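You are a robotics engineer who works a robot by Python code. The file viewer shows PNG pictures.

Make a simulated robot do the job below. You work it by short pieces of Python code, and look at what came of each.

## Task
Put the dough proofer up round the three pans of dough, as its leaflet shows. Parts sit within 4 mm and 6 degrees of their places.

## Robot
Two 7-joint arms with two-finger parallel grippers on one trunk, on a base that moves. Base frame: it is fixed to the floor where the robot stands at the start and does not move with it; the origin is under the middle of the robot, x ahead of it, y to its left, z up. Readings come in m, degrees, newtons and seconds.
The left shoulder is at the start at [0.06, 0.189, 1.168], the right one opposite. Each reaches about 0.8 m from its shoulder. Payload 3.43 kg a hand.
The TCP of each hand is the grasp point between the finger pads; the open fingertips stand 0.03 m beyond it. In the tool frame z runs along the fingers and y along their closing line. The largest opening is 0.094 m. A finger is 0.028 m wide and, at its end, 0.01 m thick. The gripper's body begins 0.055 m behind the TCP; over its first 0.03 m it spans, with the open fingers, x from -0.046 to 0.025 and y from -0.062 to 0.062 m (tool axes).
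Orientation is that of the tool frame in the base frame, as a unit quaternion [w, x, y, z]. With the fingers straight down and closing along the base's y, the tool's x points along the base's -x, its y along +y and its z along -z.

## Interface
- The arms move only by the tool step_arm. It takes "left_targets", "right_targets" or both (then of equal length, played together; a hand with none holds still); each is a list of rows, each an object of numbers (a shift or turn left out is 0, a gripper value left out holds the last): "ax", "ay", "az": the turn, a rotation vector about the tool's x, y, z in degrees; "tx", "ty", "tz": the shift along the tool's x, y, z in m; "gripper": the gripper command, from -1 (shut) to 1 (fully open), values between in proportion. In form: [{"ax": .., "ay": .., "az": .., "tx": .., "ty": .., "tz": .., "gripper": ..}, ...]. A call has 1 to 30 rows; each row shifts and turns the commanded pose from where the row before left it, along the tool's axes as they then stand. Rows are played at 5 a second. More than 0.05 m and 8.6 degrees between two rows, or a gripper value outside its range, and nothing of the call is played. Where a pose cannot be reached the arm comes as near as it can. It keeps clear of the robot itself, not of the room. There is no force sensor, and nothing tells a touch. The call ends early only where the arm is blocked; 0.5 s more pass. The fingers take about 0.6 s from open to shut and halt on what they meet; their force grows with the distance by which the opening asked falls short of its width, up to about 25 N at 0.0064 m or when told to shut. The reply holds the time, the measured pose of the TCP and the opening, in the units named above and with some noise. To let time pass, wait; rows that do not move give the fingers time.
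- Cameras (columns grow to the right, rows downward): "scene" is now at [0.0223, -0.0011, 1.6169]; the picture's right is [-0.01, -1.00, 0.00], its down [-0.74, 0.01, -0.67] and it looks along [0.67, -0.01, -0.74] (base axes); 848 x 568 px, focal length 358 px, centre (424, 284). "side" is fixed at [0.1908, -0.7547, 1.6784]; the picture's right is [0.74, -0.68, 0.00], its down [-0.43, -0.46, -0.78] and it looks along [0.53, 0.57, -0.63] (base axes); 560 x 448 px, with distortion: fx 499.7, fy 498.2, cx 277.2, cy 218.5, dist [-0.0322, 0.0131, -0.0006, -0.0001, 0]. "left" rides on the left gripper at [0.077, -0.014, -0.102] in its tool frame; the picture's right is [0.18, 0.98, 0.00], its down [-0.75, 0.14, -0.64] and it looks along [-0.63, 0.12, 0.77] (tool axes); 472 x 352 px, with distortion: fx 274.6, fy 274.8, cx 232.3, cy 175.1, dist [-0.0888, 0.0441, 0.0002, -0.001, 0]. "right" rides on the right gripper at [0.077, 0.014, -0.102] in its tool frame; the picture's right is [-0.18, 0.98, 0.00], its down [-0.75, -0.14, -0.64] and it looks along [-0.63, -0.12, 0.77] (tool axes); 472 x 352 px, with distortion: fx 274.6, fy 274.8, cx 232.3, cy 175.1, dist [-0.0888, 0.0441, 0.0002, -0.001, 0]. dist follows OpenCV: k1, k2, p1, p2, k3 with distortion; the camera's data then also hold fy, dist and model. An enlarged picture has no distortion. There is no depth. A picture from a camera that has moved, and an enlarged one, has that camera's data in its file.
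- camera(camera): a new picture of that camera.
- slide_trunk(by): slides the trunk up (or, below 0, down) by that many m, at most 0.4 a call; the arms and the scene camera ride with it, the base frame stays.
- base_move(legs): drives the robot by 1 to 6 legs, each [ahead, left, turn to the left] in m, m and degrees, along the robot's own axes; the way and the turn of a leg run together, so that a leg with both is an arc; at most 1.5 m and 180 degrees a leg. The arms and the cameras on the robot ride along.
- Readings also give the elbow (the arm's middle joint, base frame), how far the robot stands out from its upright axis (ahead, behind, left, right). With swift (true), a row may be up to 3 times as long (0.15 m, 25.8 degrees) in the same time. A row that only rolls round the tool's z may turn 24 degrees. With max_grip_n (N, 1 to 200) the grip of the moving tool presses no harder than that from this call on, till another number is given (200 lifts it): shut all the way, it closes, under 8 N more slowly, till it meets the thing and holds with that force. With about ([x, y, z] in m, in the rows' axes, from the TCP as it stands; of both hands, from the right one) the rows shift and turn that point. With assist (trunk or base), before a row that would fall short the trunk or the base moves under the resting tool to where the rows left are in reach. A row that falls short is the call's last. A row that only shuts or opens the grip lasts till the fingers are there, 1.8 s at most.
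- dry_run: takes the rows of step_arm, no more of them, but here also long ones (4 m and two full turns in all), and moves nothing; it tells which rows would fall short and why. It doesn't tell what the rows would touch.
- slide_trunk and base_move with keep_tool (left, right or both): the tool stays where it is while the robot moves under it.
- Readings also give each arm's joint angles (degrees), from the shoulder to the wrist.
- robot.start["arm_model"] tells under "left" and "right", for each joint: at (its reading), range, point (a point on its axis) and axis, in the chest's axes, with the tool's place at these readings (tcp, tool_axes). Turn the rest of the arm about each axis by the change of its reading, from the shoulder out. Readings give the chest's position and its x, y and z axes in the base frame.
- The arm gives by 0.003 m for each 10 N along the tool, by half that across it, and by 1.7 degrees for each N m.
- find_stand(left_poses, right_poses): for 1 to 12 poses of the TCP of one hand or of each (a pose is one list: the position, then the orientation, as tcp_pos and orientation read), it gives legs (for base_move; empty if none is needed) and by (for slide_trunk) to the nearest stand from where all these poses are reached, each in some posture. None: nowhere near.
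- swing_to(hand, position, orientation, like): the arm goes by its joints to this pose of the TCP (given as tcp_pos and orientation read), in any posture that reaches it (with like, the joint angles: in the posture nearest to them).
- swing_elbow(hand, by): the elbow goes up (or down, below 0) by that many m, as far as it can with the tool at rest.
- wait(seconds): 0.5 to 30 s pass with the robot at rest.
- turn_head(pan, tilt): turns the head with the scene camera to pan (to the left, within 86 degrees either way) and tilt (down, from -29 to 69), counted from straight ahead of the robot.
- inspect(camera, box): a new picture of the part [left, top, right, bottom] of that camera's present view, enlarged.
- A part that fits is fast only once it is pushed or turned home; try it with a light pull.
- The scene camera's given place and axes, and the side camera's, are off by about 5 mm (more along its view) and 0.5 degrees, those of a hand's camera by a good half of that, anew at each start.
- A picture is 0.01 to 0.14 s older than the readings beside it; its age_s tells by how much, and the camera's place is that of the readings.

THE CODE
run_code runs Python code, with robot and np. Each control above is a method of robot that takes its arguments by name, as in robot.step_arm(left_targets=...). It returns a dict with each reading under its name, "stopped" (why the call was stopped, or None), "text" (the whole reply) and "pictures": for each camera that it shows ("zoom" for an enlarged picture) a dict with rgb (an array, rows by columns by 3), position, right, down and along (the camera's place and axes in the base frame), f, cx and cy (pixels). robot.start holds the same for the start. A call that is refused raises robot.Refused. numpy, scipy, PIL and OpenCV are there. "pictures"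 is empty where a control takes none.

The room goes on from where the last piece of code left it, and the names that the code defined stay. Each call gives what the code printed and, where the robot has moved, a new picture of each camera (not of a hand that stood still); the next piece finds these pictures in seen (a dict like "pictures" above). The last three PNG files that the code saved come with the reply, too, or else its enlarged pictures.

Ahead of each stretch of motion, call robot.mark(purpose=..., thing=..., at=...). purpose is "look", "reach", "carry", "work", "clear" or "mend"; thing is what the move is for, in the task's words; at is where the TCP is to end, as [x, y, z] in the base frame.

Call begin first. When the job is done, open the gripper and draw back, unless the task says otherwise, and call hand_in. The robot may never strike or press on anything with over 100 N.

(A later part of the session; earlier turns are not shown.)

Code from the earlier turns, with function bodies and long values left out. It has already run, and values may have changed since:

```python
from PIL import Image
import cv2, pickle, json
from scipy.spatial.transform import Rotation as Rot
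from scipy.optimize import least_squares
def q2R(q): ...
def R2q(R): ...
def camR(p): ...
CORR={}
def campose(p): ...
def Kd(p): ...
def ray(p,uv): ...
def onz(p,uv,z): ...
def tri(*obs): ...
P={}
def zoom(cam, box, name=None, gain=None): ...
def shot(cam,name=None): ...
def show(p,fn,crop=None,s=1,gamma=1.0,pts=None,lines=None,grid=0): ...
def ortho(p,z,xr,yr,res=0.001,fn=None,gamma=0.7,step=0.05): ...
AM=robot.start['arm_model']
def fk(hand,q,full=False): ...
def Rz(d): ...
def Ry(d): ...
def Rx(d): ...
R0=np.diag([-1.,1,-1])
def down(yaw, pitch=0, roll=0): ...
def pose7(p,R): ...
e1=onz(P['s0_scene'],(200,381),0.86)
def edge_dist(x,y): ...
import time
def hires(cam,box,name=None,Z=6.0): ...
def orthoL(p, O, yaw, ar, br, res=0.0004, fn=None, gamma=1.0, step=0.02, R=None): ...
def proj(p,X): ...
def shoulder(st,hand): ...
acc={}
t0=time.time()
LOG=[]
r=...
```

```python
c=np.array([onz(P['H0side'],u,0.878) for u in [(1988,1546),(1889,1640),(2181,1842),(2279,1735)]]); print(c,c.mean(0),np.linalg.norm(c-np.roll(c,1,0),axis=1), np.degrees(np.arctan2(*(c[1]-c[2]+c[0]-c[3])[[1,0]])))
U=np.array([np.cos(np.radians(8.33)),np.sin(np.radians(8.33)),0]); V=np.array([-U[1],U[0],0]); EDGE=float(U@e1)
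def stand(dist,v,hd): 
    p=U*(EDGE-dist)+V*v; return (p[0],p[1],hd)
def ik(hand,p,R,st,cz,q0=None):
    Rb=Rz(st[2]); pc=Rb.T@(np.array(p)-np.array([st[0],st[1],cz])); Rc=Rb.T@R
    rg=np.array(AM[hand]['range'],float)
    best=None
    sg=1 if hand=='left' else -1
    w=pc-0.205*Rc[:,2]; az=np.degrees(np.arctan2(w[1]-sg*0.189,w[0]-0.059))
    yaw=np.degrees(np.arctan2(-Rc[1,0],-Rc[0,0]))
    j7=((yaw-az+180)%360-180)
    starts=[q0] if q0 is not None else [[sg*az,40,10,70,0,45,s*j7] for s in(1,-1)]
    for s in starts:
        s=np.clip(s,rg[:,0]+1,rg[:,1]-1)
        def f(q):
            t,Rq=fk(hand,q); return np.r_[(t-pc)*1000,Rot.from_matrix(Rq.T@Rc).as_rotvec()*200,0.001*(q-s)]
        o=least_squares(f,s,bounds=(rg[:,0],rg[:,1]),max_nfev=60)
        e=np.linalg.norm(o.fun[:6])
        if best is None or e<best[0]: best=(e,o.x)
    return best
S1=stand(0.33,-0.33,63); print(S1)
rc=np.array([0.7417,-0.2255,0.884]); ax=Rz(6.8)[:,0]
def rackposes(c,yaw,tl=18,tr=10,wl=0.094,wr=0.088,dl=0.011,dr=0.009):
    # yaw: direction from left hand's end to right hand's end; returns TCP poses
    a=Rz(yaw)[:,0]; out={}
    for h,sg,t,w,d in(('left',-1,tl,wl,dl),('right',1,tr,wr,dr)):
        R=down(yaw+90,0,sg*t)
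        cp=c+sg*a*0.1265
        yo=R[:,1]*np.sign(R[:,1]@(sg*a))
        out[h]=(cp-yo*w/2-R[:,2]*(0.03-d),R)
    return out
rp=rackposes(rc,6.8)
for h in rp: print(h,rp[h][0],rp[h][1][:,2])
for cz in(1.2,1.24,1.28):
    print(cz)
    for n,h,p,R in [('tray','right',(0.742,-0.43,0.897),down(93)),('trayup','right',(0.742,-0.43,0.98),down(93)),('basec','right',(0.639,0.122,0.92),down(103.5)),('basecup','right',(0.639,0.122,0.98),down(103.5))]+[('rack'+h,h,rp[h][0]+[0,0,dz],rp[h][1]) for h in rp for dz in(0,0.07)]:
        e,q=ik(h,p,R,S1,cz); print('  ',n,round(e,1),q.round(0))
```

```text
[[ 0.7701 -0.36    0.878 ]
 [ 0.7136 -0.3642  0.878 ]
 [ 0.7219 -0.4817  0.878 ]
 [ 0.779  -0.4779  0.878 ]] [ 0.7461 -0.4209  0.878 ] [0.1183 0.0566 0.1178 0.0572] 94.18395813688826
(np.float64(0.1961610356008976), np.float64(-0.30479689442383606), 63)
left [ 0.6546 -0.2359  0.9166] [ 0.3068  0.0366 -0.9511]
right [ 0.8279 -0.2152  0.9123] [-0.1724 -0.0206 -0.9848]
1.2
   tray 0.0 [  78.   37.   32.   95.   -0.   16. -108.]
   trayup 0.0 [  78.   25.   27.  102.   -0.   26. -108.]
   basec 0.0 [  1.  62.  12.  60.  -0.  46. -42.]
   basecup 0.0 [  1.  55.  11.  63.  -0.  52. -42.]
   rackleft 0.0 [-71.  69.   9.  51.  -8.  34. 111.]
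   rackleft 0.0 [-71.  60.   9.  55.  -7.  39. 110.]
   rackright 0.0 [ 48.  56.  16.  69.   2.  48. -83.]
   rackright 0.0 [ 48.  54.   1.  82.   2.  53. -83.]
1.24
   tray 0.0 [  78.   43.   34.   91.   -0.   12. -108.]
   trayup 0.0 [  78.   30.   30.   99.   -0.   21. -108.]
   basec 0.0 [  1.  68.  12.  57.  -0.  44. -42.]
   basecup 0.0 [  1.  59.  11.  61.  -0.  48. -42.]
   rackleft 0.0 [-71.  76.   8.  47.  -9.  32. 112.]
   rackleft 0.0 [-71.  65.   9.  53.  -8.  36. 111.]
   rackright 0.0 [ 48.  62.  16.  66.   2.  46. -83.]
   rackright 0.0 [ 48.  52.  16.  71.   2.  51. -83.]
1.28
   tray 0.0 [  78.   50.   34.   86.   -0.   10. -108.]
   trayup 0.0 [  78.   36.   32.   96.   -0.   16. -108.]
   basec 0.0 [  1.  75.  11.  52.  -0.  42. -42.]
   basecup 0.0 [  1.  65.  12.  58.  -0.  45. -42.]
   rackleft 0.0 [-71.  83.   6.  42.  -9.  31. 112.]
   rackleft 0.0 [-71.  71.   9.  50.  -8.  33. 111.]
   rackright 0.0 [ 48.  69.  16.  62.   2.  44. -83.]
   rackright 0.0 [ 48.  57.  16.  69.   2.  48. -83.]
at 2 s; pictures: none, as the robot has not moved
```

```python
def mountR(sg,az=np.arctan(0.1875),el=np.radians(50.1)):
    al=np.array([-np.cos(el)*np.cos(az),sg*np.cos(el)*np.sin(az),np.sin(el)])
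    rt=np.array([sg*np.sin(az),np.cos(az),0]); return np.array([rt,np.cross(al,rt),al]).T
MOUNT={'left':(mountR(1),np.array([0.077,-0.0144,-0.102])),'right':(mountR(-1),np.array([0.077,0.0144,-0.102]))}
def toolof(p):
    Rm,tm=MOUNT[p['cam']]; R=camR(p)@Rm.T; return np.array(p['position'])-R@tm,R
ST={'r':r,'yaw':{'left':0.,'right':0.}}
PAIRS=[]
def ypr(R,near=0):
    e=Rot.from_matrix(R@R0.T).as_euler('ZYX',degrees=True)
    return np.array([near+(e[0]-near+180)%360-180,-e[1],e[2]])
def cur(hand):
    p=shot(hand); t,R=toolof(p); return t,R
def curv(hand):
    t,R=cur(hand); e=ypr(R,ST['yaw'][hand]); ST['yaw'][hand]=e[0]; return np.r_[t,e]
def note(r,hands=('left','right'),quiet=False):
    ST['r']=r
    for h in hands:
        t,R=cur(h); PAIRS.append((h,t,R,np.array(r[h+'_tcp_pos']),q2R(r[h+'_orientation'])))
        e=ypr(R,ST['yaw'][h]); ST['yaw'][h]=e[0]
        if not quiet: print(h,'tcp',t,'ypr',e.round(2),'rd-cam mm',((np.array(r[h+'_tcp_pos'])-t)*1000).round(1),'w',r[h+'_width'],'q',r[h+'_joint angles'])
    if not quiet: print(' t',r['time'],'robot',r['robot x, y, heading'],'chest z',r['chest position'][2],'stopped',r['stopped'])
    if r['stopped']: print(r['text'])
def leg(a,b):
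    th=np.radians(b[2]-a[2]); d=Rz(-a[2])[:2,:2]@(np.array(b[:2])-np.array(a[:2]))
    k=1 if abs(th)<1e-6 else (th/2)/np.sin(th/2)
    v=k*Rz(-np.degrees(th)/2)[:2,:2]@d
    return [float(v[0]),float(v[1]),float(b[2]-a[2])]
def drive(*sts,**kw):
    a=ST['r']['robot x, y, heading']; h0=a[2]; L=[]
    for b in sts: L.append(leg(a,b)); a=b
    r=robot.base_move(legs=L,**kw)
    keep=kw.get('keep_tool')
    for h in ST['yaw']:
        if keep not in(h,'both'): ST['yaw'][h]+=sts[-1][2]-h0
    note(r); print(' edge dist',round(edge_dist(*r['robot x, y, heading'][:2]),4),'stands out',r['stands out']); return r
def smooth(W,v=0.04,w=7.5,blend=0.05,ease=(2,3)):
    # W: rows of [x,y,z,yaw,pitch,roll,opening] (k hands side by side); returns sampled rows
    W=np.array(W,float); k=W.shape[1]//7
    def cost(d):
        d=np.atleast_2d(d).reshape(-1,k,7)
        return np.max(np.maximum(np.linalg.norm(d[...,:3],axis=2)/v,np.linalg.norm(d[...,3:6],axis=2)/w),axis=1)
    pts=[W[0]]
    for i in range(1,len(W)-1):
        a,b,c=W[i-1],W[i],W[i+1]
        bl=blend[i-1] if np.ndim(blend) else blend
        la,lc=cost(b-a)[0]*v,cost(c-b)[0]*v
        A=b+(a-b)*min(0.5,bl/max(la,1e-9)); C=b+(c-b)*min(0.5,bl/max(lc,1e-9))
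        for t in np.linspace(0,1,21): pts.append((1-t)**2*A+2*t*(1-t)*b+t*t*C)
    pts.append(W[-1]); pts=np.array(pts)
    s=np.r_[0,np.cumsum(cost(np.diff(pts,axis=0))+1e-9)]
    n=1
    while True:
        i=np.arange(n); sp=np.minimum(1,np.minimum((i+1)/(ease[0]+1),(n-i)/(ease[1]+1)))
        if sp.sum()>=s[-1]: break
        n+=1
    ss=np.cumsum(sp)/sp.sum()*s[-1]
    return np.array([np.interp(ss,s,pts[:,j]) for j in range(pts.shape[1])]).T
GRIP={'left':0.094,'right':0.094}
def gcmd(w): return float(np.clip(w/0.094*2-1,-1,1))
def torows(v0,S):
    rows=[]; p,R=v0[:3],down(*v0[3:6])
    for s in S:
        p2,R2=s[:3],down(*s[3:6]); t=R.T@(p2-p); a=Rot.from_matrix(R.T@R2).as_rotvec(degrees=True)
        rows.append(dict(tx=float(t[0]),ty=float(t[1]),tz=float(t[2]),ax=float(a[0]),ay=float(a[1]),az=float(a[2]),gripper=gcmd(s[6]))); p,R=p2,R2
    return rows
def plan(ways,**kw):
    hands=list(ways); V0={h:np.r_[curv(h),GRIP[h]] for h in hands}; cols=[]
    for h in hands:
        W=[V0[h]]
        for wp in ways[h]:
            wp=list(wp)+[None]*(7-len(wp)); W.append(np.array([W[-1][i] if x is None else x for i,x in enumerate(wp)],float))
        cols.append(np.array(W))
    S=smooth(np.hstack(cols),**kw)
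    return {h:(V0[h],S[:,7*i:7*i+7]) for i,h in enumerate(hands)}
def play(pl,dry=False,quiet=False,**kw):
    rows={h:torows(*pl[h]) for h in pl}; n=len(next(iter(rows.values())))
    if dry:
        if n>30:
            idx=np.unique(np.round(np.linspace(0,n-1,30)).astype(int)); rows={h:torows(pl[h][0],pl[h][1][idx]) for h in pl}
        r=robot.dry_run(**{h+'_targets':rows[h] for h in rows}); print(n,'rows; dry:',r['text']); return r
    for i in range(0,n,30):
        r=robot.step_arm(**{h+'_targets':rows[h][i:i+30] for h in rows},**kw)
        if r['stopped']: break
    for h in pl: ST['yaw'][h]=pl[h][1][-1][3]; GRIP[h]=pl[h][1][-1][6]
    note(r,list(pl),quiet)
    if not quiet:
        for h in pl:
            t,R=PAIRS[-len(pl)+list(pl).index(h)][1:3]; s=pl[h][1][-1]
            print('  ',h,n,'rows, off mm',((t-s[:3])*1000).round(2),'deg',(ypr(R,s[3])-s[3:6]).round(2))
    return r
def go(hand,*wps,dry=False,grip_n=None,quiet=False,**kw):
    return play(plan({hand:wps},**kw),dry=dry,quiet=quiet,**({'max_grip_n':grip_n} if grip_n else {}))
def grip(hand,w,n=None):
    r=robot.step_arm(**{hand+'_targets':[{'gripper':gcmd(w)}]},**({'max_grip_n':n} if n else {})); GRIP[hand]=w; note(r,[hand]); return r
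def mark(purpose,thing,at): robot.mark(purpose=purpose,thing=thing,at=[float(x) for x in at[:3]])
note(r)
mark('reach','water tray',(0.746,-0.421,0.90))
r=robot.slide_trunk(by=0.06); note(r)
drive(S1)
```

```text
left tcp [0.3846 0.154  1.1439] ypr [-0.1  -0.08 -0.  ] rd-cam mm [-1.1 -1.1  0.1] w 0.0942 q [-6.3, 7.9, 2.3, 114.8, 0.0, 55.1, 6.3]
right tcp [ 0.3065 -0.1676  1.1302] ypr [-0.04 -0.02 -0.05] rd-cam mm [0.4 0.  0.3] w 0.0942 q [-4.8, -12.6, 17.6, 123.6, 0.0, 51.4, 4.8]
 t 2.0 robot [0.0016, -0.0003, -0.2] chest z 1.1682 stopped None
left tcp [0.3853 0.1519 1.2029] ypr [-0.11 -0.09 -0.02] rd-cam mm [-0.5  1.1  0.1] w 0.0942 q [-6.3, 8.0, 2.2, 114.8, 0.0, 55.0, 6.3]
right tcp [ 0.307  -0.1676  1.1901] ypr [-0.05 -0.07 -0.01] rd-cam mm [-0.7 -1.  -0.3] w 0.0942 q [-4.7, -12.5, 17.6, 123.6, 0.0, 51.3, 4.7]
 t 3.3 robot [0.0016, -0.0003, -0.2] chest z 1.2281 stopped None
left tcp [0.2309 0.1096 1.2039] ypr [62.72 -0.05 -0.12] rd-cam mm [-0.3 -0.1 -1.1] w 0.0942 q [-6.3, 7.9, 2.2, 114.8, 0.0, 55.1, 6.3]
right tcp [ 0.4818 -0.1069  1.1895] ypr [62.73 -0.01 -0.07] rd-cam mm [-0.1  1.7  1.5] w 0.0942 q [-4.7, -12.5, 17.6, 123.6, 0.0, 51.4, 4.7]
 t 6.7 robot [0.1907, -0.3012, 63.3] chest z 1.2279 stopped None
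 edge dist 0.335 stands out [0.43, 0.257, 0.262, 0.262]
at 7 s; pictures: scene, right, left, side
```

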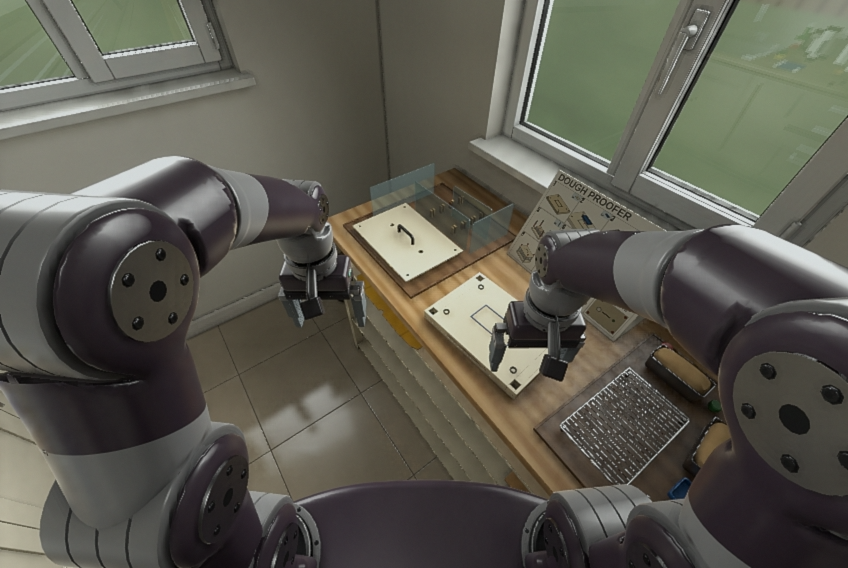

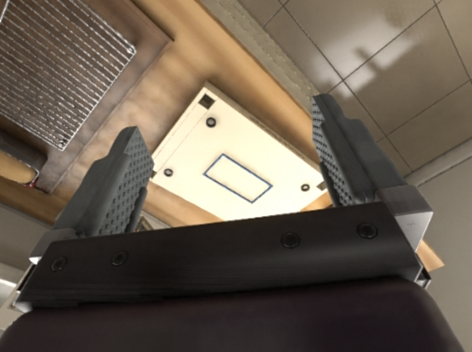

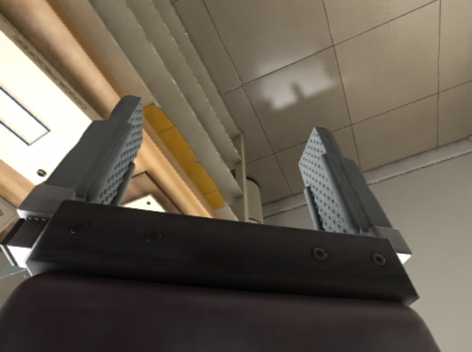

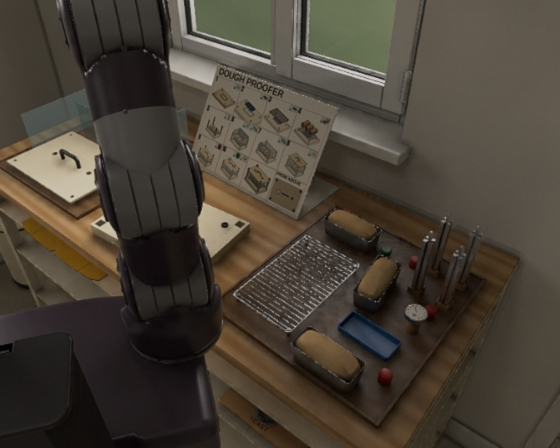

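```python
hires('scene',[340,150,730,500],'H1scene'); hires('right',[0,0,340,225],'H1right'); hires('left',[0,30,170,215],'H1left')
show(P['H1scene'],'o1.png',s=0.55,gamma=0.8,grid=200); show(P['H1right'],'o2.png',s=0.6,gamma=0.9,grid=200)
show(P['H1scene'],'o3.png',crop=(0,0,1150,900),s=1.1,gamma=0.7,grid=100)
```

```text
at 7 s; pictures: o1.png, o2.png, o3.png
```

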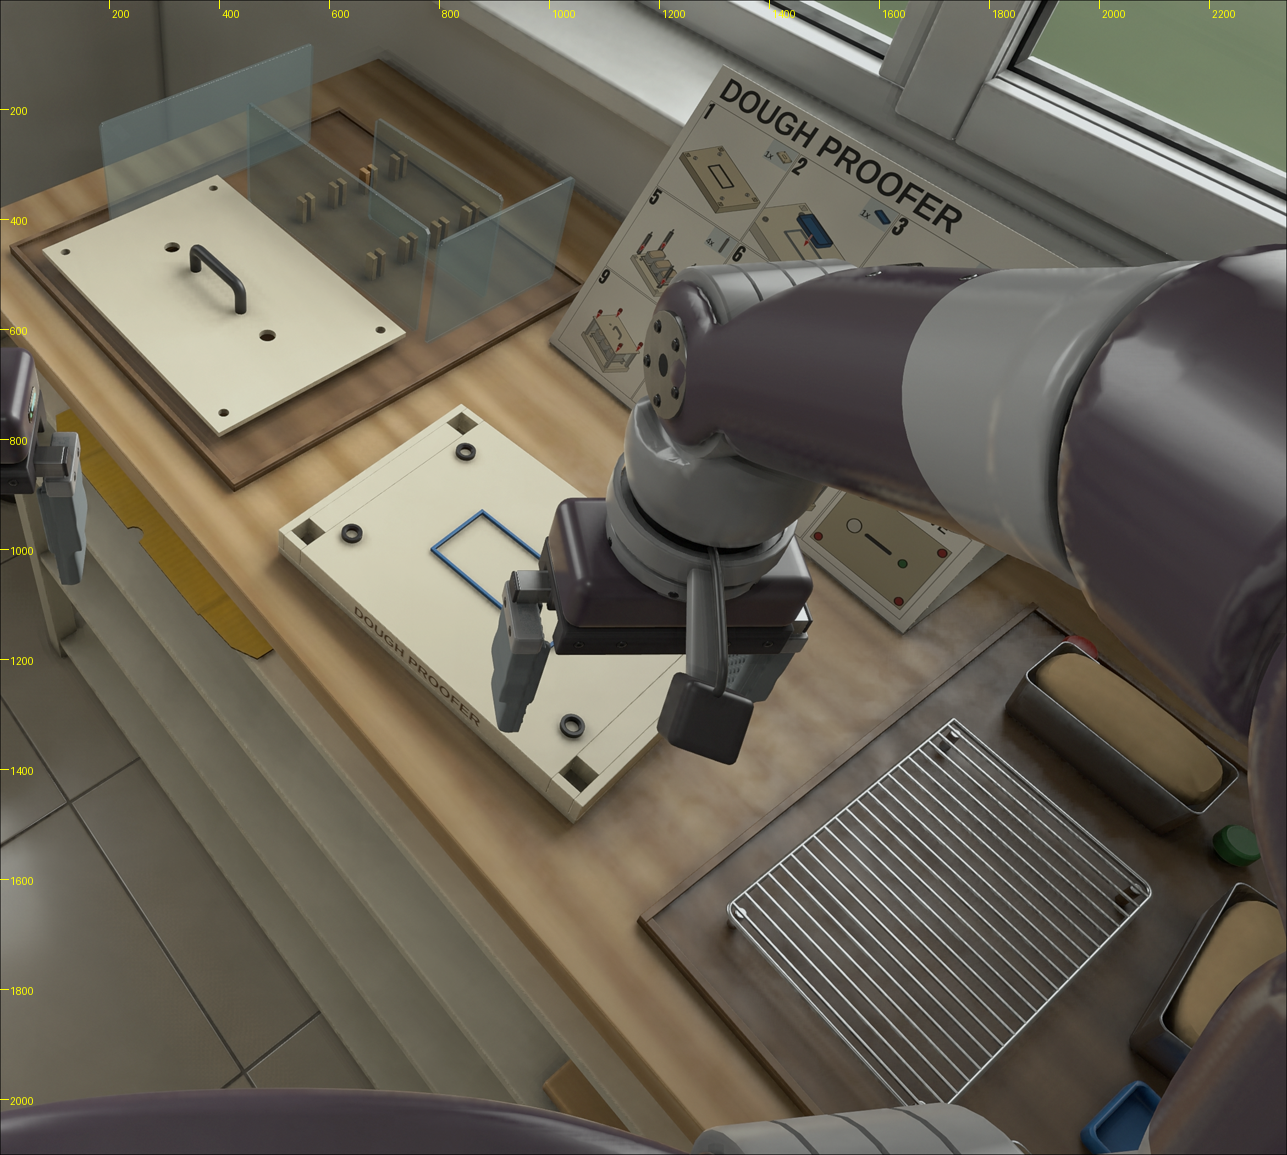

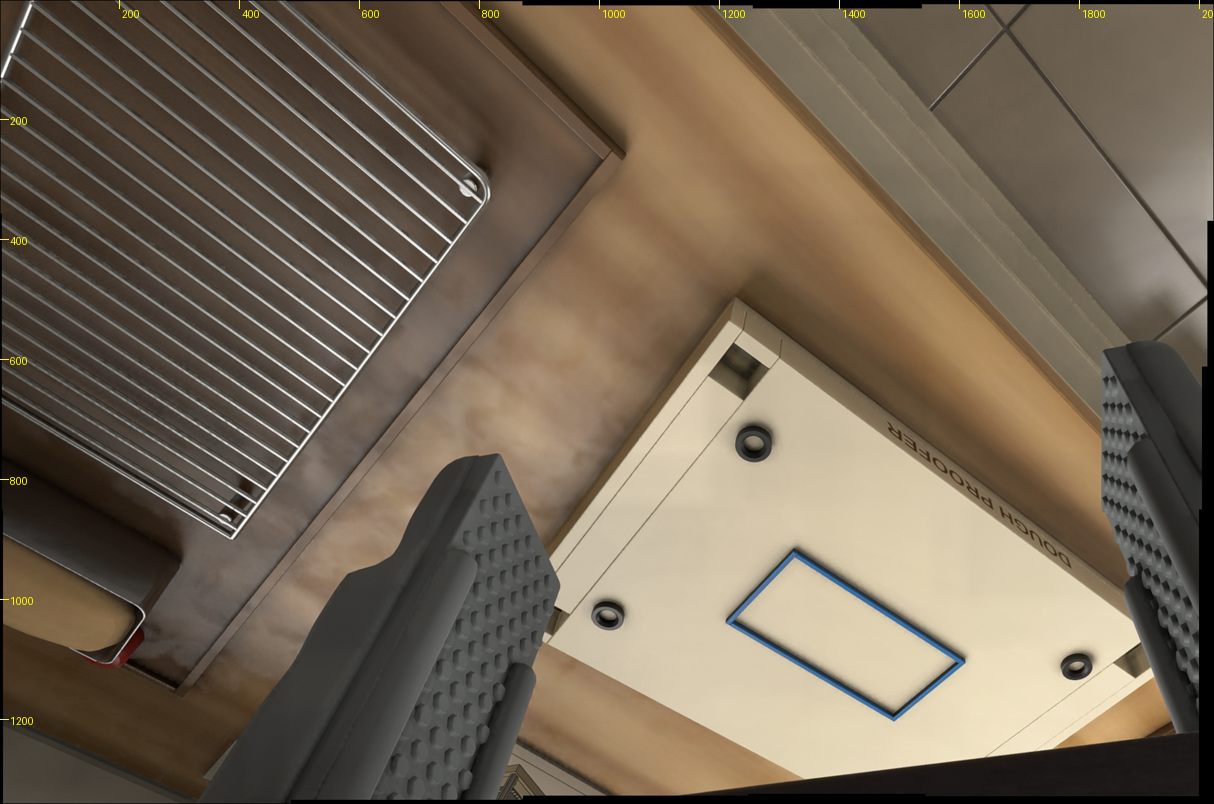

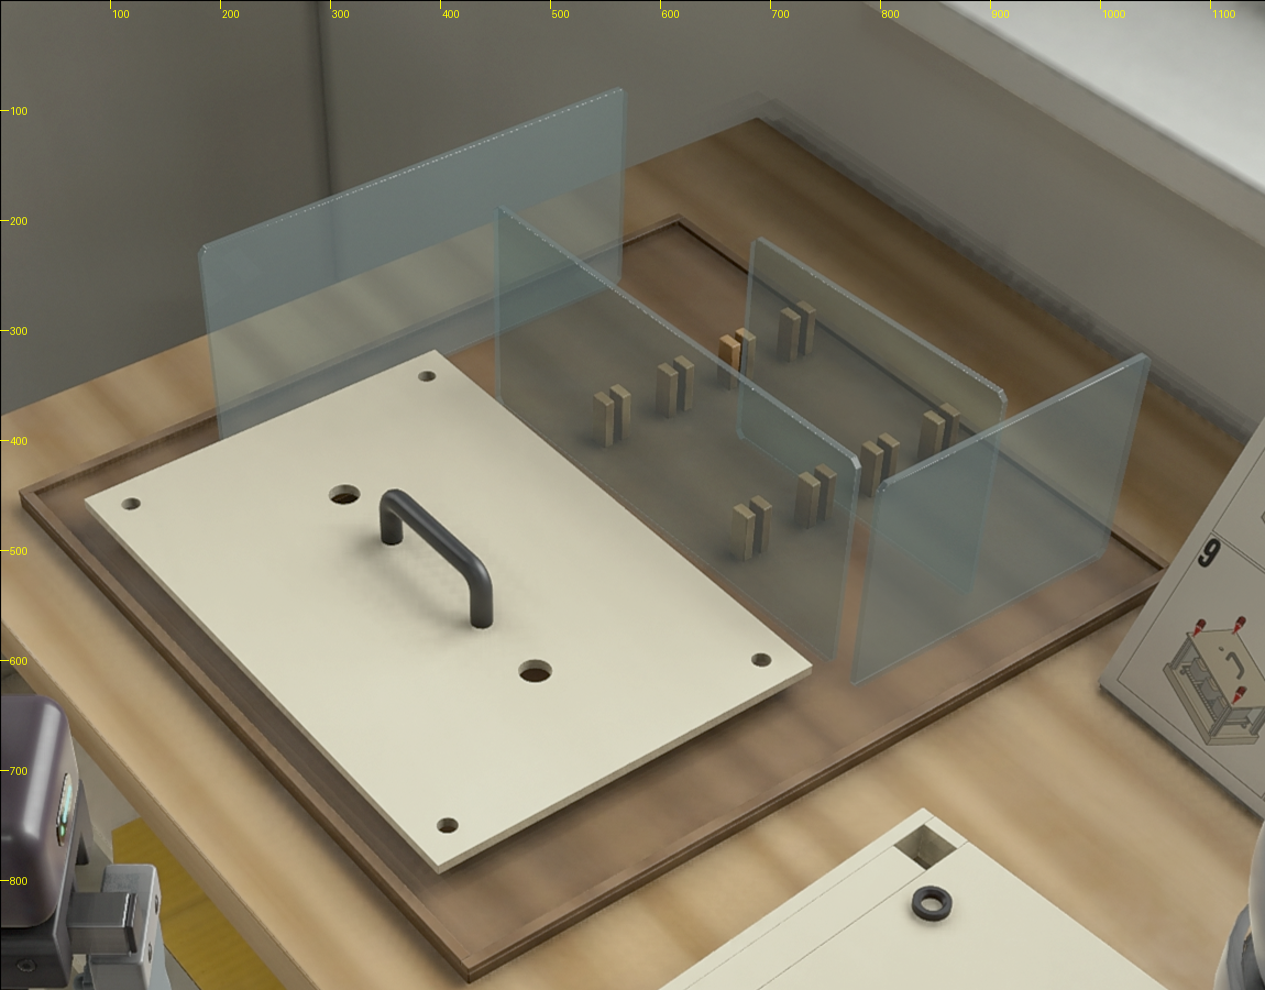

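```python
def sheet(items,fn,cols=4):
    w=max(i.size[0] for i in items); h=max(i.size[1] for i in items); rows=(len(items)+cols-1)//cols
    S=Image.new('RGB',(w*min(cols,len(items)),h*rows))
    for k,i in enumerate(items): S.paste(i,((k%cols)*w,(k//cols)*h))
    S.save(fn)
def crop(p,uv,r=40,s=4,gamma=0.7,pts=None,grid=20,lines=None):
    return show(p,None,crop=(uv[0]-r,uv[1]-r,uv[0]+r,uv[1]+r),s=s,gamma=gamma,grid=grid,pts=pts,lines=lines)
it=[]
for k in('H0left','H0right'):
    p=P[k]; t,R=toolof(p)
    X=[t+R@np.array([sx*0.0125,sy*0.047,0.03]) for sy in(-1,1) for sx in(1,-1)]
    uv=proj(p,X); print(k,uv.round(0).tolist())
    for u in uv: it.append(crop(p,u,r=70,s=2.4,pts=uv))
sheet(it,'o1.png')
```

```text
H0left [[767.0, 172.0], [771.0, 412.0], [1778.0, 347.0], [1685.0, 554.0]]
H0right [[631.0, 345.0], [724.0, 551.0], [1638.0, 171.0], [1634.0, 410.0]]
at 7 s; pictures: o1.png
```

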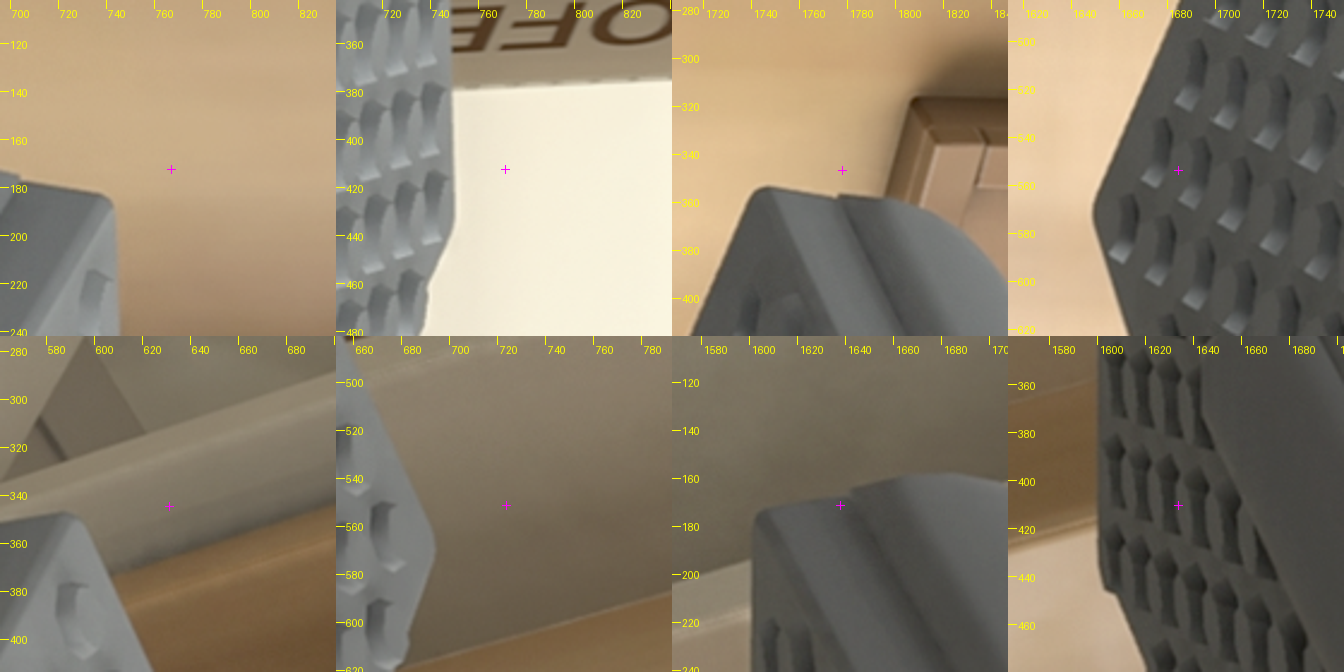

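```python
from scipy import ndimage as ndi
FOBS=[('H0left',(1,-1),(744.5,183.5)),('H0left',(-1,-1),(750.5,436)),('H0left',(1,1),(1741,352)),('H0left',(-1,1),(1648,572)),
      ('H0right',(1,-1),(592.5,353.5)),('H0right',(-1,-1),(695,569)),('H0right',(1,1),(1601,172.5)),('H0right',(-1,1),(1600.5,425))]
BM=dict(x=0.637,y=0.121,z=0.887,yaw=13.5,A=0.1115,B=0.1615,sa=0.094,sb=0.144,hs=0.0102,ra=0.0695,rb=0.1175,rh=0.005,fa=0.029,fb=0.061,fw=0.003,fh=0.003)
def bw(L,m=None):
    m=m or BM; return np.array([m['x'],m['y'],m['z']])+np.array(L,float)@Rz(m['yaw']).T
def patch(p,O,R,r,res):
    g=np.arange(-r,r+res/2,res); X,Y=np.meshgrid(g,g,indexing='ij')
    W=np.array(O)+np.stack([X.ravel(),Y.ravel(),np.zeros(X.size)],1)@R.T
    uv=proj(p,W).reshape(X.shape+(2,)).astype(np.float32)
    return cv2.remap(p['rgb'],uv[...,0],uv[...,1],cv2.INTER_LINEAR).astype(float),g
def blob(p,O,r=0.022,res=0.0001,area=(2e-4,4.5e-4),frac=0.5):
    im,g=patch(p,O,np.eye(3),r,res); L=im.mean(2)
    hi=np.percentile(L,60); lo=np.percentile(L,3); m=(L<lo+(hi-lo)*frac)
    m=ndi.binary_opening(m,iterations=2); lab,n=ndi.label(m); best=None
    for i in range(1,n+1):
        pts=np.argwhere(lab==i)
        if len(pts)<50 or pts.min()<=2 or pts.max()>=len(g)-3: continue
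        hull=cv2.convexHull(pts.astype(np.int32)); M=cv2.moments(hull); A=M['m00']*res*res
        if not area[0]<A<area[1]: continue
        c=np.array([M['m10'],M['m01']])/M['m00']*res-r
        if best is None or np.linalg.norm(c)<np.linalg.norm(best[0]): best=(c,A)
    if best is None: return None
    return proj(p,np.array(O)+np.r_[best[0],0])[0],best[1]
ROBS=[]; it=[]
def addrings(k,which=None):
    p=P[k]; out=[]
    for sa in(-1,1):
        for sb in(-1,1):
            if which is not None and (sa,sb) not in which: continue
            X=bw([sa*BM['ra'],sb*BM['rb'],BM['rh']/2]); u=proj(p,X)[0]
            if not(20<u[0]<p['rgb'].shape[1]-20 and 20<u[1]<p['rgb'].shape[0]-20): continue
            b=blob(p,X)
            if b is not None: ROBS.append((k,(sa,sb),b[0])); out.append(crop(p,b[0],r=60,s=1.6,pts=[b[0]],grid=0)); print(k,sa,sb,b[0].round(1),round(b[1]*1e6))
    return out
for k in['H0side','H0scene','H0left','H1scene','H1right','H1left']: it+=addrings(k)
sheet(it,'o1.png',cols=6)
```

```text
H0side -1 -1 [1000.3 1239. ] 372
H0side -1 1 [ 577.6 1020.7] 383
H0side 1 -1 [1226.9 1044.8] 375
H0side 1 1 [815.7 856.3] 383
H0scene -1 -1 [1463.7 1055.8] 317
H0scene -1 1 [ 909.2 1161. ] 339
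H0scene 1 -1 [1391.4  829.5] 320
H0left -1 1 [1383.5  484.9] 324
H0left 1 1 [1384.   825.8] 270
H1scene -1 -1 [1039.8 1322. ] 328
H1scene -1 1 [638.8 970.5] 320
H1scene 1 1 [846.2 821.6] 321
H1right -1 -1 [1257.6  736.3] 325
H1right -1 1 [1795.8 1109.2] 342
H1right 1 -1 [1014.  1023.8] 333
H1left 1 1 [255.1 836.6] 360
at 7 s; pictures: o1.png
```

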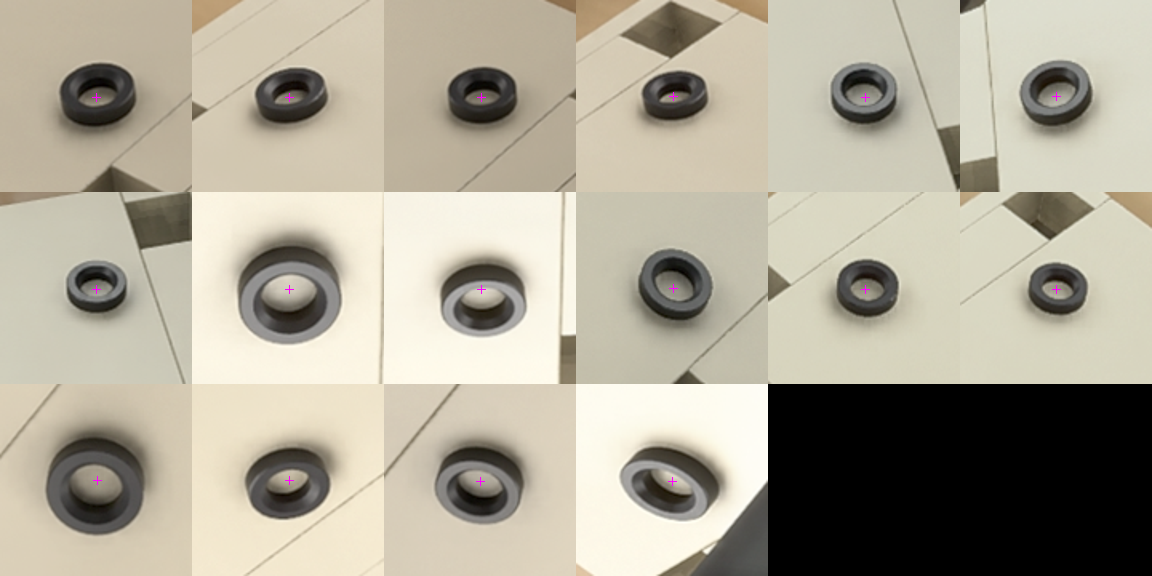

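```python
def lum(p):
    if 'L' not in p: p['L']=ndi.gaussian_filter(p['rgb'].astype(np.float32),(0.8,0.8,0))
    return p['L']
def edge(p,X0,X1,n=12,k=6,pol=0,toward=None,thr=4,tol=0.6,minfrac=0.5):
    # image points on the strongest straight edge near the 3D segment; pol>0: brighter on the side of 'toward'
    X0,X1=np.array(X0,float),np.array(X1,float); ts=np.linspace(0,1,n)
    uv=proj(p,X0+ts[:,None]*(X1-X0)); d=uv[-1]-uv[0]; d/=np.linalg.norm(d); nr=np.array([-d[1],d[0]])
    if toward is not None and (proj(p,toward)[0]-uv[n//2])@nr<0: nr=-nr
    L=lum(p); H,W=L.shape[:2]; s=np.arange(-k,k+0.01,0.25); out=[]
    for i,u in enumerate(uv):
        if not(k+4<u[0]<W-k-4 and k+4<u[1]<H-k-4): continue
        Q=u+s[:,None,None]*nr+np.array([-1.5,0,1.5])[None,:,None]*d
        pr=np.stack([ndi.map_coordinates(L[...,c],[Q[...,1],Q[...,0]],order=1).mean(1) for c in range(3)],1)
        g=ndi.gaussian_filter1d(pr,2,axis=0,order=1)*4
        g=np.sqrt((g**2).mean(1)) if pol==0 else g.mean(1)*pol
        j=np.argmax(g)
        if g[j]<thr or j<2 or j>len(s)-3: continue
        o=0.5*(g[j-1]-g[j+1])/(g[j-1]-2*g[j]+g[j+1]); out.append((ts[i],s[j]+o*0.25,u))
    if len(out)<max(3,n*minfrac): return None
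    t=np.array([o[0] for o in out]); o_=np.array([o[1] for o in out]); best=None
    for i in range(len(t)):
        for j in range(i+1,len(t)):
            m=np.abs(o_[i]+(o_[j]-o_[i])*(t-t[i])/(t[j]-t[i])-o_)<tol
            if best is None or m.sum()>best.sum(): best=m
    if best.sum()<max(3,n*minfrac): return None
    pts=np.array([o[2]+o[1]*nr for o,b in zip(out,best) if b])
    c=pts.mean(0); dd=np.linalg.svd(pts-c)[2][0]; w=(pts-c)@dd
    return np.array([c+dd*w.min(),c+dd*w.max()])
def linres(p,X0,X1,pts):
    a,b=proj(p,[X0,X1]); d=(b-a)/np.linalg.norm(b-a); return (pts-a)@np.array([-d[1],d[0]])
def bseg(key,m=None):
    m=m or BM; kind,sa,sb,ax,s=key
    if kind=='sock': c=np.array([sa*m['sa'],sb*m['sb'],0]); h=np.array([m['hs'],m['hs']]); f=0.75
    if kind=='out': c=np.zeros(3); h=np.array([m['A'],m['B']]); f=0.95
    o=c.copy(); o[ax]+=s*h[ax]; e=np.zeros(3); e[1-ax]=h[1-ax]*f
    if kind=='out': o=o+e*sa*0.667; e=e/3
    return bw(o-e,m),bw(o+e,m),bw(c,m)
EOBS={}
def addedges(k,kk=6,draw=None):
    p=P[k]; E=[]
    for sa in(-1,1):
        for sb in(-1,1):
            loc=[]
            for ax in(0,1):
                for s in(-1,1):
                    key=('sock',sa,sb,ax,s); X0,X1,c=bseg(key); e=edge(p,X0,X1,n=10,k=kk,pol=-1,toward=c,thr=5,minfrac=0.7)
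                    if e is not None: loc.append((key,e))
            if len(loc)>=3: E+=loc
    for ax in(0,1):
        for s in(-1,1):
            for sa in(-1,0,1):
                key=('out',sa,0,ax,s); X0,X1,c=bseg(key); e=edge(p,X0,X1,n=16,k=kk,pol=1,toward=c,thr=4,minfrac=0.7)
                if e is not None: E.append((key,e))
    EOBS[k]=E; return E
FING=np.array([0.013,0.047,0.03]); POBS={}; PTS={}; PN={}
for k in P:
    if 'pos0' not in P[k]: P[k]['pos0']=(np.array(P[k]['position']),camR(P[k]))
def campose(p):
    R=camR(p); t=np.array(p['position'],float)
    if 'dn' in p: t=t+p['dn'][:3]; R=Rot.from_rotvec(p['dn'][3:]).as_matrix()@R
    c=CORR.get(p.get('cam'))
    if c is not None: t=t+R@c[:3]; R=R@Rot.from_rotvec(c[3:]).as_matrix()
    return R,t
def projtool(p,X):
    Rm,tm=MOUNT[p['cam']]; c=CORR.get(p['cam'],np.zeros(6)); t=tm+Rm@c[:3]; R=Rm@Rot.from_rotvec(c[3:]).as_matrix()
    Xc=(np.array(X,float).reshape(-1,3)-t)@R
    return np.stack([p['cx']+p['f']*Xc[:,0]/Xc[:,2],p['cy']+p['f']*Xc[:,1]/Xc[:,2]],1)
def BA(rsig=3.0,verbose=True,sn=(0.0006,0.05)):
    cams=['scene','side','left','right']; keys=['x','y','z','yaw','A','B','sa','sb','hs','ra','rb']
    pics=sorted(set([o[0] for o in ROBS])|set(EOBS)|set(k for v in POBS.values() for k,_ in v)); pics=[k for k in pics if P[k]['cam']!='side']
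    names=list(POBS)
    for n in names:
        if n not in PTS: PTS[n]=tri(*[(P[k],u) for k,u in POBS[n]])[0]
    x0=np.r_[np.concatenate([CORR.get(c,np.zeros(6)) for c in cams]),[BM[k] for k in keys],FING,np.concatenate([P[k].get('dn',np.zeros(6)) for k in pics]),np.array([PTS[n] for n in names]).ravel()]
    def setx(x):
        for i,c in enumerate(cams): CORR[c]=x[6*i:6*i+6].copy()
        j=24
        for k in keys: BM[k]=x[j]; j+=1
        FING[:]=x[j:j+3]; j+=3
        for k in pics: P[k]['dn']=x[j:j+6].copy(); j+=6
        for n in names: PTS[n]=x[j:j+3].copy(); j+=3
    def f(x):
        setx(x); r=[]
        for c in cams:
            s=1 if c in('scene','side') else 0.6
            r.append(CORR[c]/(s*np.array([0.004,0.004,0.006,0.007,0.007,0.007])))
        r.append((FING-[0.013,0.047,0.03])/[0.002,0.001,0.0005])
        for k in pics: r.append(P[k]['dn']/np.r_[[sn[0]]*3,[np.radians(sn[1])]*3])
        for k,(sx,sy),u in FOBS: r.append((projtool(P[k],FING*[sx,sy,1])[0]-u)/1.5)
        for k,(sa,sb),u in ROBS: r.append((proj(P[k],bw([sa*BM['ra'],sb*BM['rb'],BM['rh']/2]))[0]-u)/rsig)
        for k,E in EOBS.items():
            for key,e in E: r.append(linres(P[k],*bseg(key)[:2],e)/0.6)
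        for n in names:
            for k,u in POBS[n]: r.append((proj(P[k],PTS[n])[0]-u)/1.0)
        return np.concatenate(r)
    sc=np.full(len(x0),0.001); sc[27]=0.1
    o=least_squares(f,x0,x_scale=sc,loss='soft_l1',f_scale=2.0,max_nfev=25); f(o.x)
    sd=np.sqrt(np.diag(np.linalg.pinv(o.jac.T@o.jac)))
    if verbose:
        for i,c in enumerate(cams): print(c,(CORR[c][:3]*1000).round(2),np.degrees(CORR[c][3:]).round(3),'+-',(sd[6*i:6*i+3]*1000).round(1),np.degrees(sd[6*i+3:6*i+6]).round(2))
        print({k:(round(BM[k],5),round(sd[24+i],5)) for i,k in enumerate(keys)}); print('fing',FING)
        for k in pics: print(k,(P[k]['dn'][:3]*1000).round(2),np.degrees(P[k]['dn'][3:]).round(3))
        for k,E in EOBS.items():
            if E: rr=np.concatenate([linres(P[k],*bseg(key)[:2],e) for key,e in E]); print(k,len(E),'edges; med px',np.median(np.abs(rr)).round(2),'max',np.abs(rr).max().round(1))
        for n in names: print(n,PTS[n],[np.linalg.norm(proj(P[k],PTS[n])[0]-u).round(1) for k,u in POBS[n]])
BA(1.5)
for k in['H0side','H0scene','H0left','H1scene','H1right','H1left']: addedges(k,7)
BA()
for k in['H0side','H0scene','H0left','H1scene','H1right','H1left']: addedges(k,3)
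BA()
```

```text
code24:98: RuntimeWarning: invalid value encountered in sqrt
  sd=np.sqrt(np.diag(np.linalg.pinv(o.jac.T@o.jac)))
scene [-0.55  1.14  0.02] [-0.271  0.184 -0.175] +- [3.2 3.1 2.9] [0.18 0.19 0.16]
side [0.28 2.02 1.65] [-0.334  0.126  0.195] +- [3.3 3.4 4.6] [0.17 0.16 0.18]
left [ 2.33 -0.61 -2.87] [0.125 0.176 0.191] +- [0.4 0.5 1.6] [0.15 0.14 0.08]
right [ 2.96 -1.23 -0.07] [-0.068  0.085  0.258] +- [0.5 0.5 1.6] [0.16 0.17 0.1 ]
{'x': (np.float64(0.6389), np.float64(0.00169)), 'y': (np.float64(0.12105), np.float64(0.00097)), 'z': (np.float64(0.87936), np.float64(0.00272)), 'yaw': (np.float64(13.14113), np.float64(0.12901)), 'A': (np.float64(0.09129), np.float64(nan)), 'B': (np.float64(0.13827), np.float64(0.0)), 'sa': (np.float64(0.05306), np.float64(nan)), 'sb': (np.float64(0.13637), np.float64(nan)), 'hs': (np.float64(0.01625), np.float64(0.0)), 'ra': (np.float64(0.06996), np.float64(0.00041)), 'rb': (np.float64(0.1186), np.float64(0.0005))}
fing [0.0134 0.047  0.0299]
H0left [ 0.01 -0.14  0.18] [-0.002 -0.015 -0.01 ]
H0scene [-0.19  0.14 -0.08] [0.009 0.024 0.009]
H1left [-0.14 -0.06 -0.18] [-0.008  0.018  0.   ]
H1right [ 0.13 -0.01  0.06] [-0.003 -0.007  0.009]
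H1scene [0.19 0.09 0.07] [ 0.011 -0.021 -0.009]
scene [ 0.26  1.29 -0.17] [-0.25   0.135 -0.16 ] +- [3.4 3.3 3.6] [0.2  0.2  0.19]
side [0.21 1.86 0.91] [-0.302  0.11   0.116] +- [3.5 3.4 5. ] [0.15 0.17 0.17]
left [ 2.44 -0.7  -2.54] [0.111 0.14  0.162] +- [0.5 0.5 1.7] [0.16 0.15 0.09]
right [ 2.89 -1.4   0.24] [-0.116  0.106  0.278] +- [0.5 0.6 1.6] [0.16 0.18 0.1 ]
{'x': (np.float64(0.63831), np.float64(0.00192)), 'y': (np.float64(0.12081), np.float64(0.00113)), 'z': (np.float64(0.88035), np.float64(0.00294)), 'yaw': (np.float64(13.1175), np.float64(0.16033)), 'A': (np.float64(0.09151), np.float64(0.0)), 'B': (np.float64(0.13472), np.float64(0.00082)), 'sa': (np.float64(0.05306), np.float64(0.0)), 'sb': (np.float64(0.13637), np.float64(nan)), 'hs': (np.float64(0.01625), np.float64(0.0)), 'ra': (np.float64(0.06984), np.float64(0.00055)), 'rb': (np.float64(0.11851), np.float64(0.0006))}
fing [0.0133 0.0469 0.0299]
H0left [ 0.1  -0.04  0.14] [ 0.    -0.012 -0.004]
H0scene [-0.13  0.06 -0.08] [0.005 0.018 0.004]
H1left [-0.07 -0.04 -0.1 ] [-0.005  0.009 -0.001]
H1right [-0.01 -0.02  0.02] [-0.001 -0.004  0.008]
H1scene [0.11 0.06 0.07] [ 0.009 -0.013 -0.004]
H0side 3 edges; med px 0.18 max 0.2
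H1scene 3 edges; med px 0.15 max 0.2
H1right 2 edges; med px 0.14 max 0.3
scene [-1.46  3.04  1.08] [-0.132  0.233 -0.158] +- [3.1 2.9 2.4] [0.17 0.18 0.15]
side [-0.04  1.65  0.96] [-0.278  0.098  0.076] +- [3.2 3.2 4.4] [0.14 0.17 0.13]
left [ 2.62 -0.74 -2.59] [0.085 0.077 0.171] +- [0.4 0.5 1.6] [0.16 0.13 0.09]
right [ 2.75 -1.55  0.15] [-0.181  0.161  0.247] +- [0.5 0.5 1.5] [0.16 0.16 0.09]
{'x': (np.float64(0.63764), np.float64(0.00165)), 'y': (np.float64(0.12072), np.float64(0.00089)), 'z': (np.float64(0.88177), np.float64(0.00263)), 'yaw': (np.float64(13.25028), np.float64(0.09752)), 'A': (np.float64(0.10037), np.float64(0.0)), 'B': (np.float64(0.13412), np.float64(0.0005)), 'sa': (np.float64(0.05306), np.float64(0.0)), 'sb': (np.float64(0.13637), np.float64(nan)), 'hs': (np.float64(0.01625), np.float64(nan)), 'ra': (np.float64(0.06977), np.float64(0.00053)), 'rb': (np.float64(0.11814), np.float64(0.00052))}
fing [0.0134 0.0469 0.0299]
H0left [ 0.12 -0.12  0.13] [-0.003 -0.012 -0.019]
H0scene [-0.12  0.14 -0.08] [ 0.011  0.013 -0.001]
H1left [-0.12  0.05 -0.11] [-0.     0.012  0.006]
H1right [ 0.   -0.08  0.06] [-0.001 -0.011  0.02 ]
H1scene [0.13 0.02 0.03] [ 0.002 -0.018  0.   ]
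H0side 6 edges; med px 0.08 max 0.3
H0scene 4 edges; med px 0.16 max 0.5
H0left 3 edges; med px 0.1 max 0.5
H1scene 5 edges; med px 0.13 max 0.5
H1right 5 edges; med px 0.08 max 0.4
at 7 s; pictures: none, as the robot has not moved
```

```python
BM.update(A=0.1122,B=0.1625,sa=0.0947,sb=0.1448,hs=0.0102)
EOBS.clear()
K0=['H0side','H0scene','H0left','H1scene','H1right','H1left']
for k in K0: addedges(k,8)
BA(verbose=False)
for k in K0: addedges(k,3)
BA()
def drawbase(k,fn,s=0.6,gamma=0.9):
    p=P[k]; uv=proj(p,bw([[a*0.13,b*0.18,0] for a in(-1,1) for b in(-1,1)]))
    return show(p,fn,crop=np.r_[uv.min(0),uv.max(0)],s=s,gamma=gamma,lines=[e for key,e in EOBS[k]])
drawbase('H1right','o1.png',1); drawbase('H0left','o2.png',0.9)
```

```text
scene [-3.19  4.76  0.37] [-0.068  0.359 -0.292] +- [1.3 1.3 2.1] [0.07 0.09 0.07]
side [-1.46  3.73 -0.44] [-0.219  0.237  0.072] +- [1.7 1.4 2.9] [0.04 0.08 0.06]
left [ 2.36 -0.54 -3.22] [0.126 0.151 0.275] +- [0.3 0.5 1.4] [0.11 0.1  0.07]
right [ 3.04 -0.93 -0.43] [0.009 0.079 0.111] +- [0.3 0.5 1.4] [0.11 0.09 0.08]
{'x': (np.float64(0.64007), np.float64(0.00111)), 'y': (np.float64(0.12119), np.float64(0.00077)), 'z': (np.float64(0.87954), np.float64(0.00199)), 'yaw': (np.float64(13.28979), np.float64(0.07749)), 'A': (np.float64(0.11299), np.float64(0.00037)), 'B': (np.float64(0.16328), np.float64(0.00049)), 'sa': (np.float64(0.09527), np.float64(0.00031)), 'sb': (np.float64(0.14541), np.float64(0.00043)), 'hs': (np.float64(0.01044), np.float64(4e-05)), 'ra': (np.float64(0.07059), np.float64(0.00043)), 'rb': (np.float64(0.11849), np.float64(0.00046))}
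fing [0.0134 0.0471 0.0299]
H0left [-0.15 -0.51 -0.28] [ 0.001  0.017 -0.022]
H0scene [-0.44  0.3   0.12] [0.008 0.005 0.007]
H1left [-0.14  0.03 -0.03] [ 0.017  0.008 -0.015]
H1right [ 0.42 -0.04  0.45] [-0.012 -0.029  0.038]
H1scene [ 0.38  0.21 -0.18] [-0.003 -0.015 -0.007]
H0side 28 edges; med px 0.14 max 0.4
H0scene 21 edges; med px 0.14 max 0.5
H0left 13 edges; med px 0.17 max 0.8
H1scene 20 edges; med px 0.11 max 0.4
H1right 11 edges; med px 0.2 max 0.8
H1left 1 edges; med px 0.49 max 0.5
at 7 s; pictures: o1.png, o2.png
```

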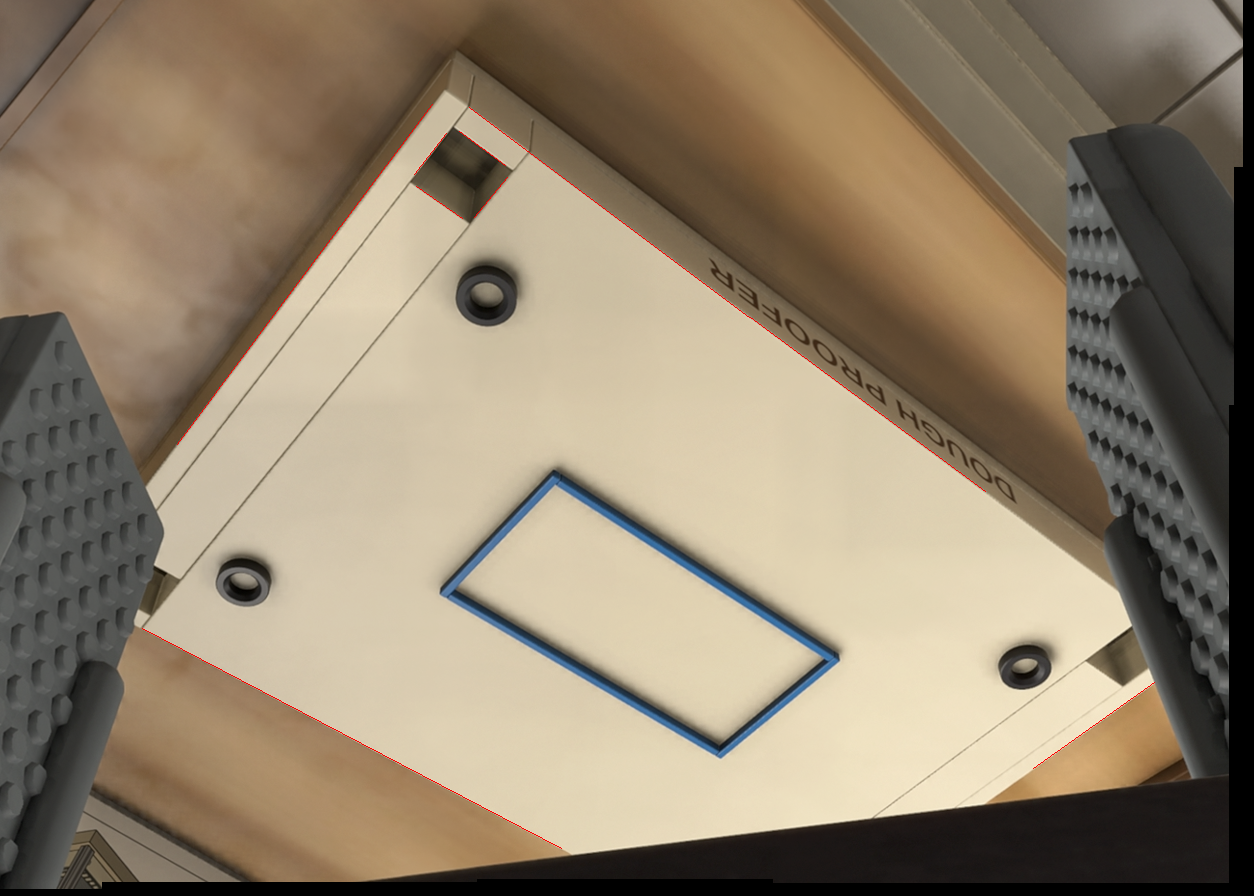

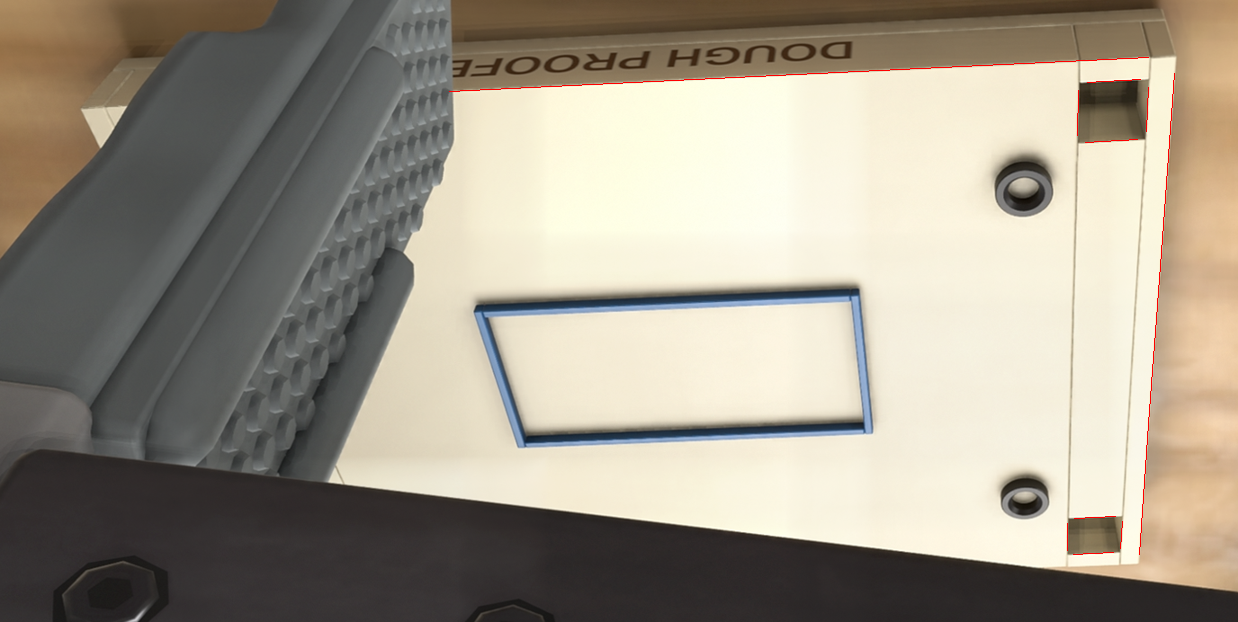

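```python
it=[orthoL(P[k],(0.745,-0.225,0.879),7,(-0.145,0.145),(-0.10,0.10),0.0004,None,gamma=0.7) for k in('H0side','H0scene','H1scene','H1right')]
sheet(it[:2],'o1.png',2); sheet(it[2:],'o2.png',2)
it=[orthoL(P[k],(0.750,-0.420,0.871),4,(-0.05,0.05),(-0.08,0.08),0.00025,None,gamma=0.7,step=0.01) for k in('H0side','H1scene')]
sheet(it,'o3.png',2)
```

```text
at 7 s; pictures: o1.png, o2.png, o3.png
```

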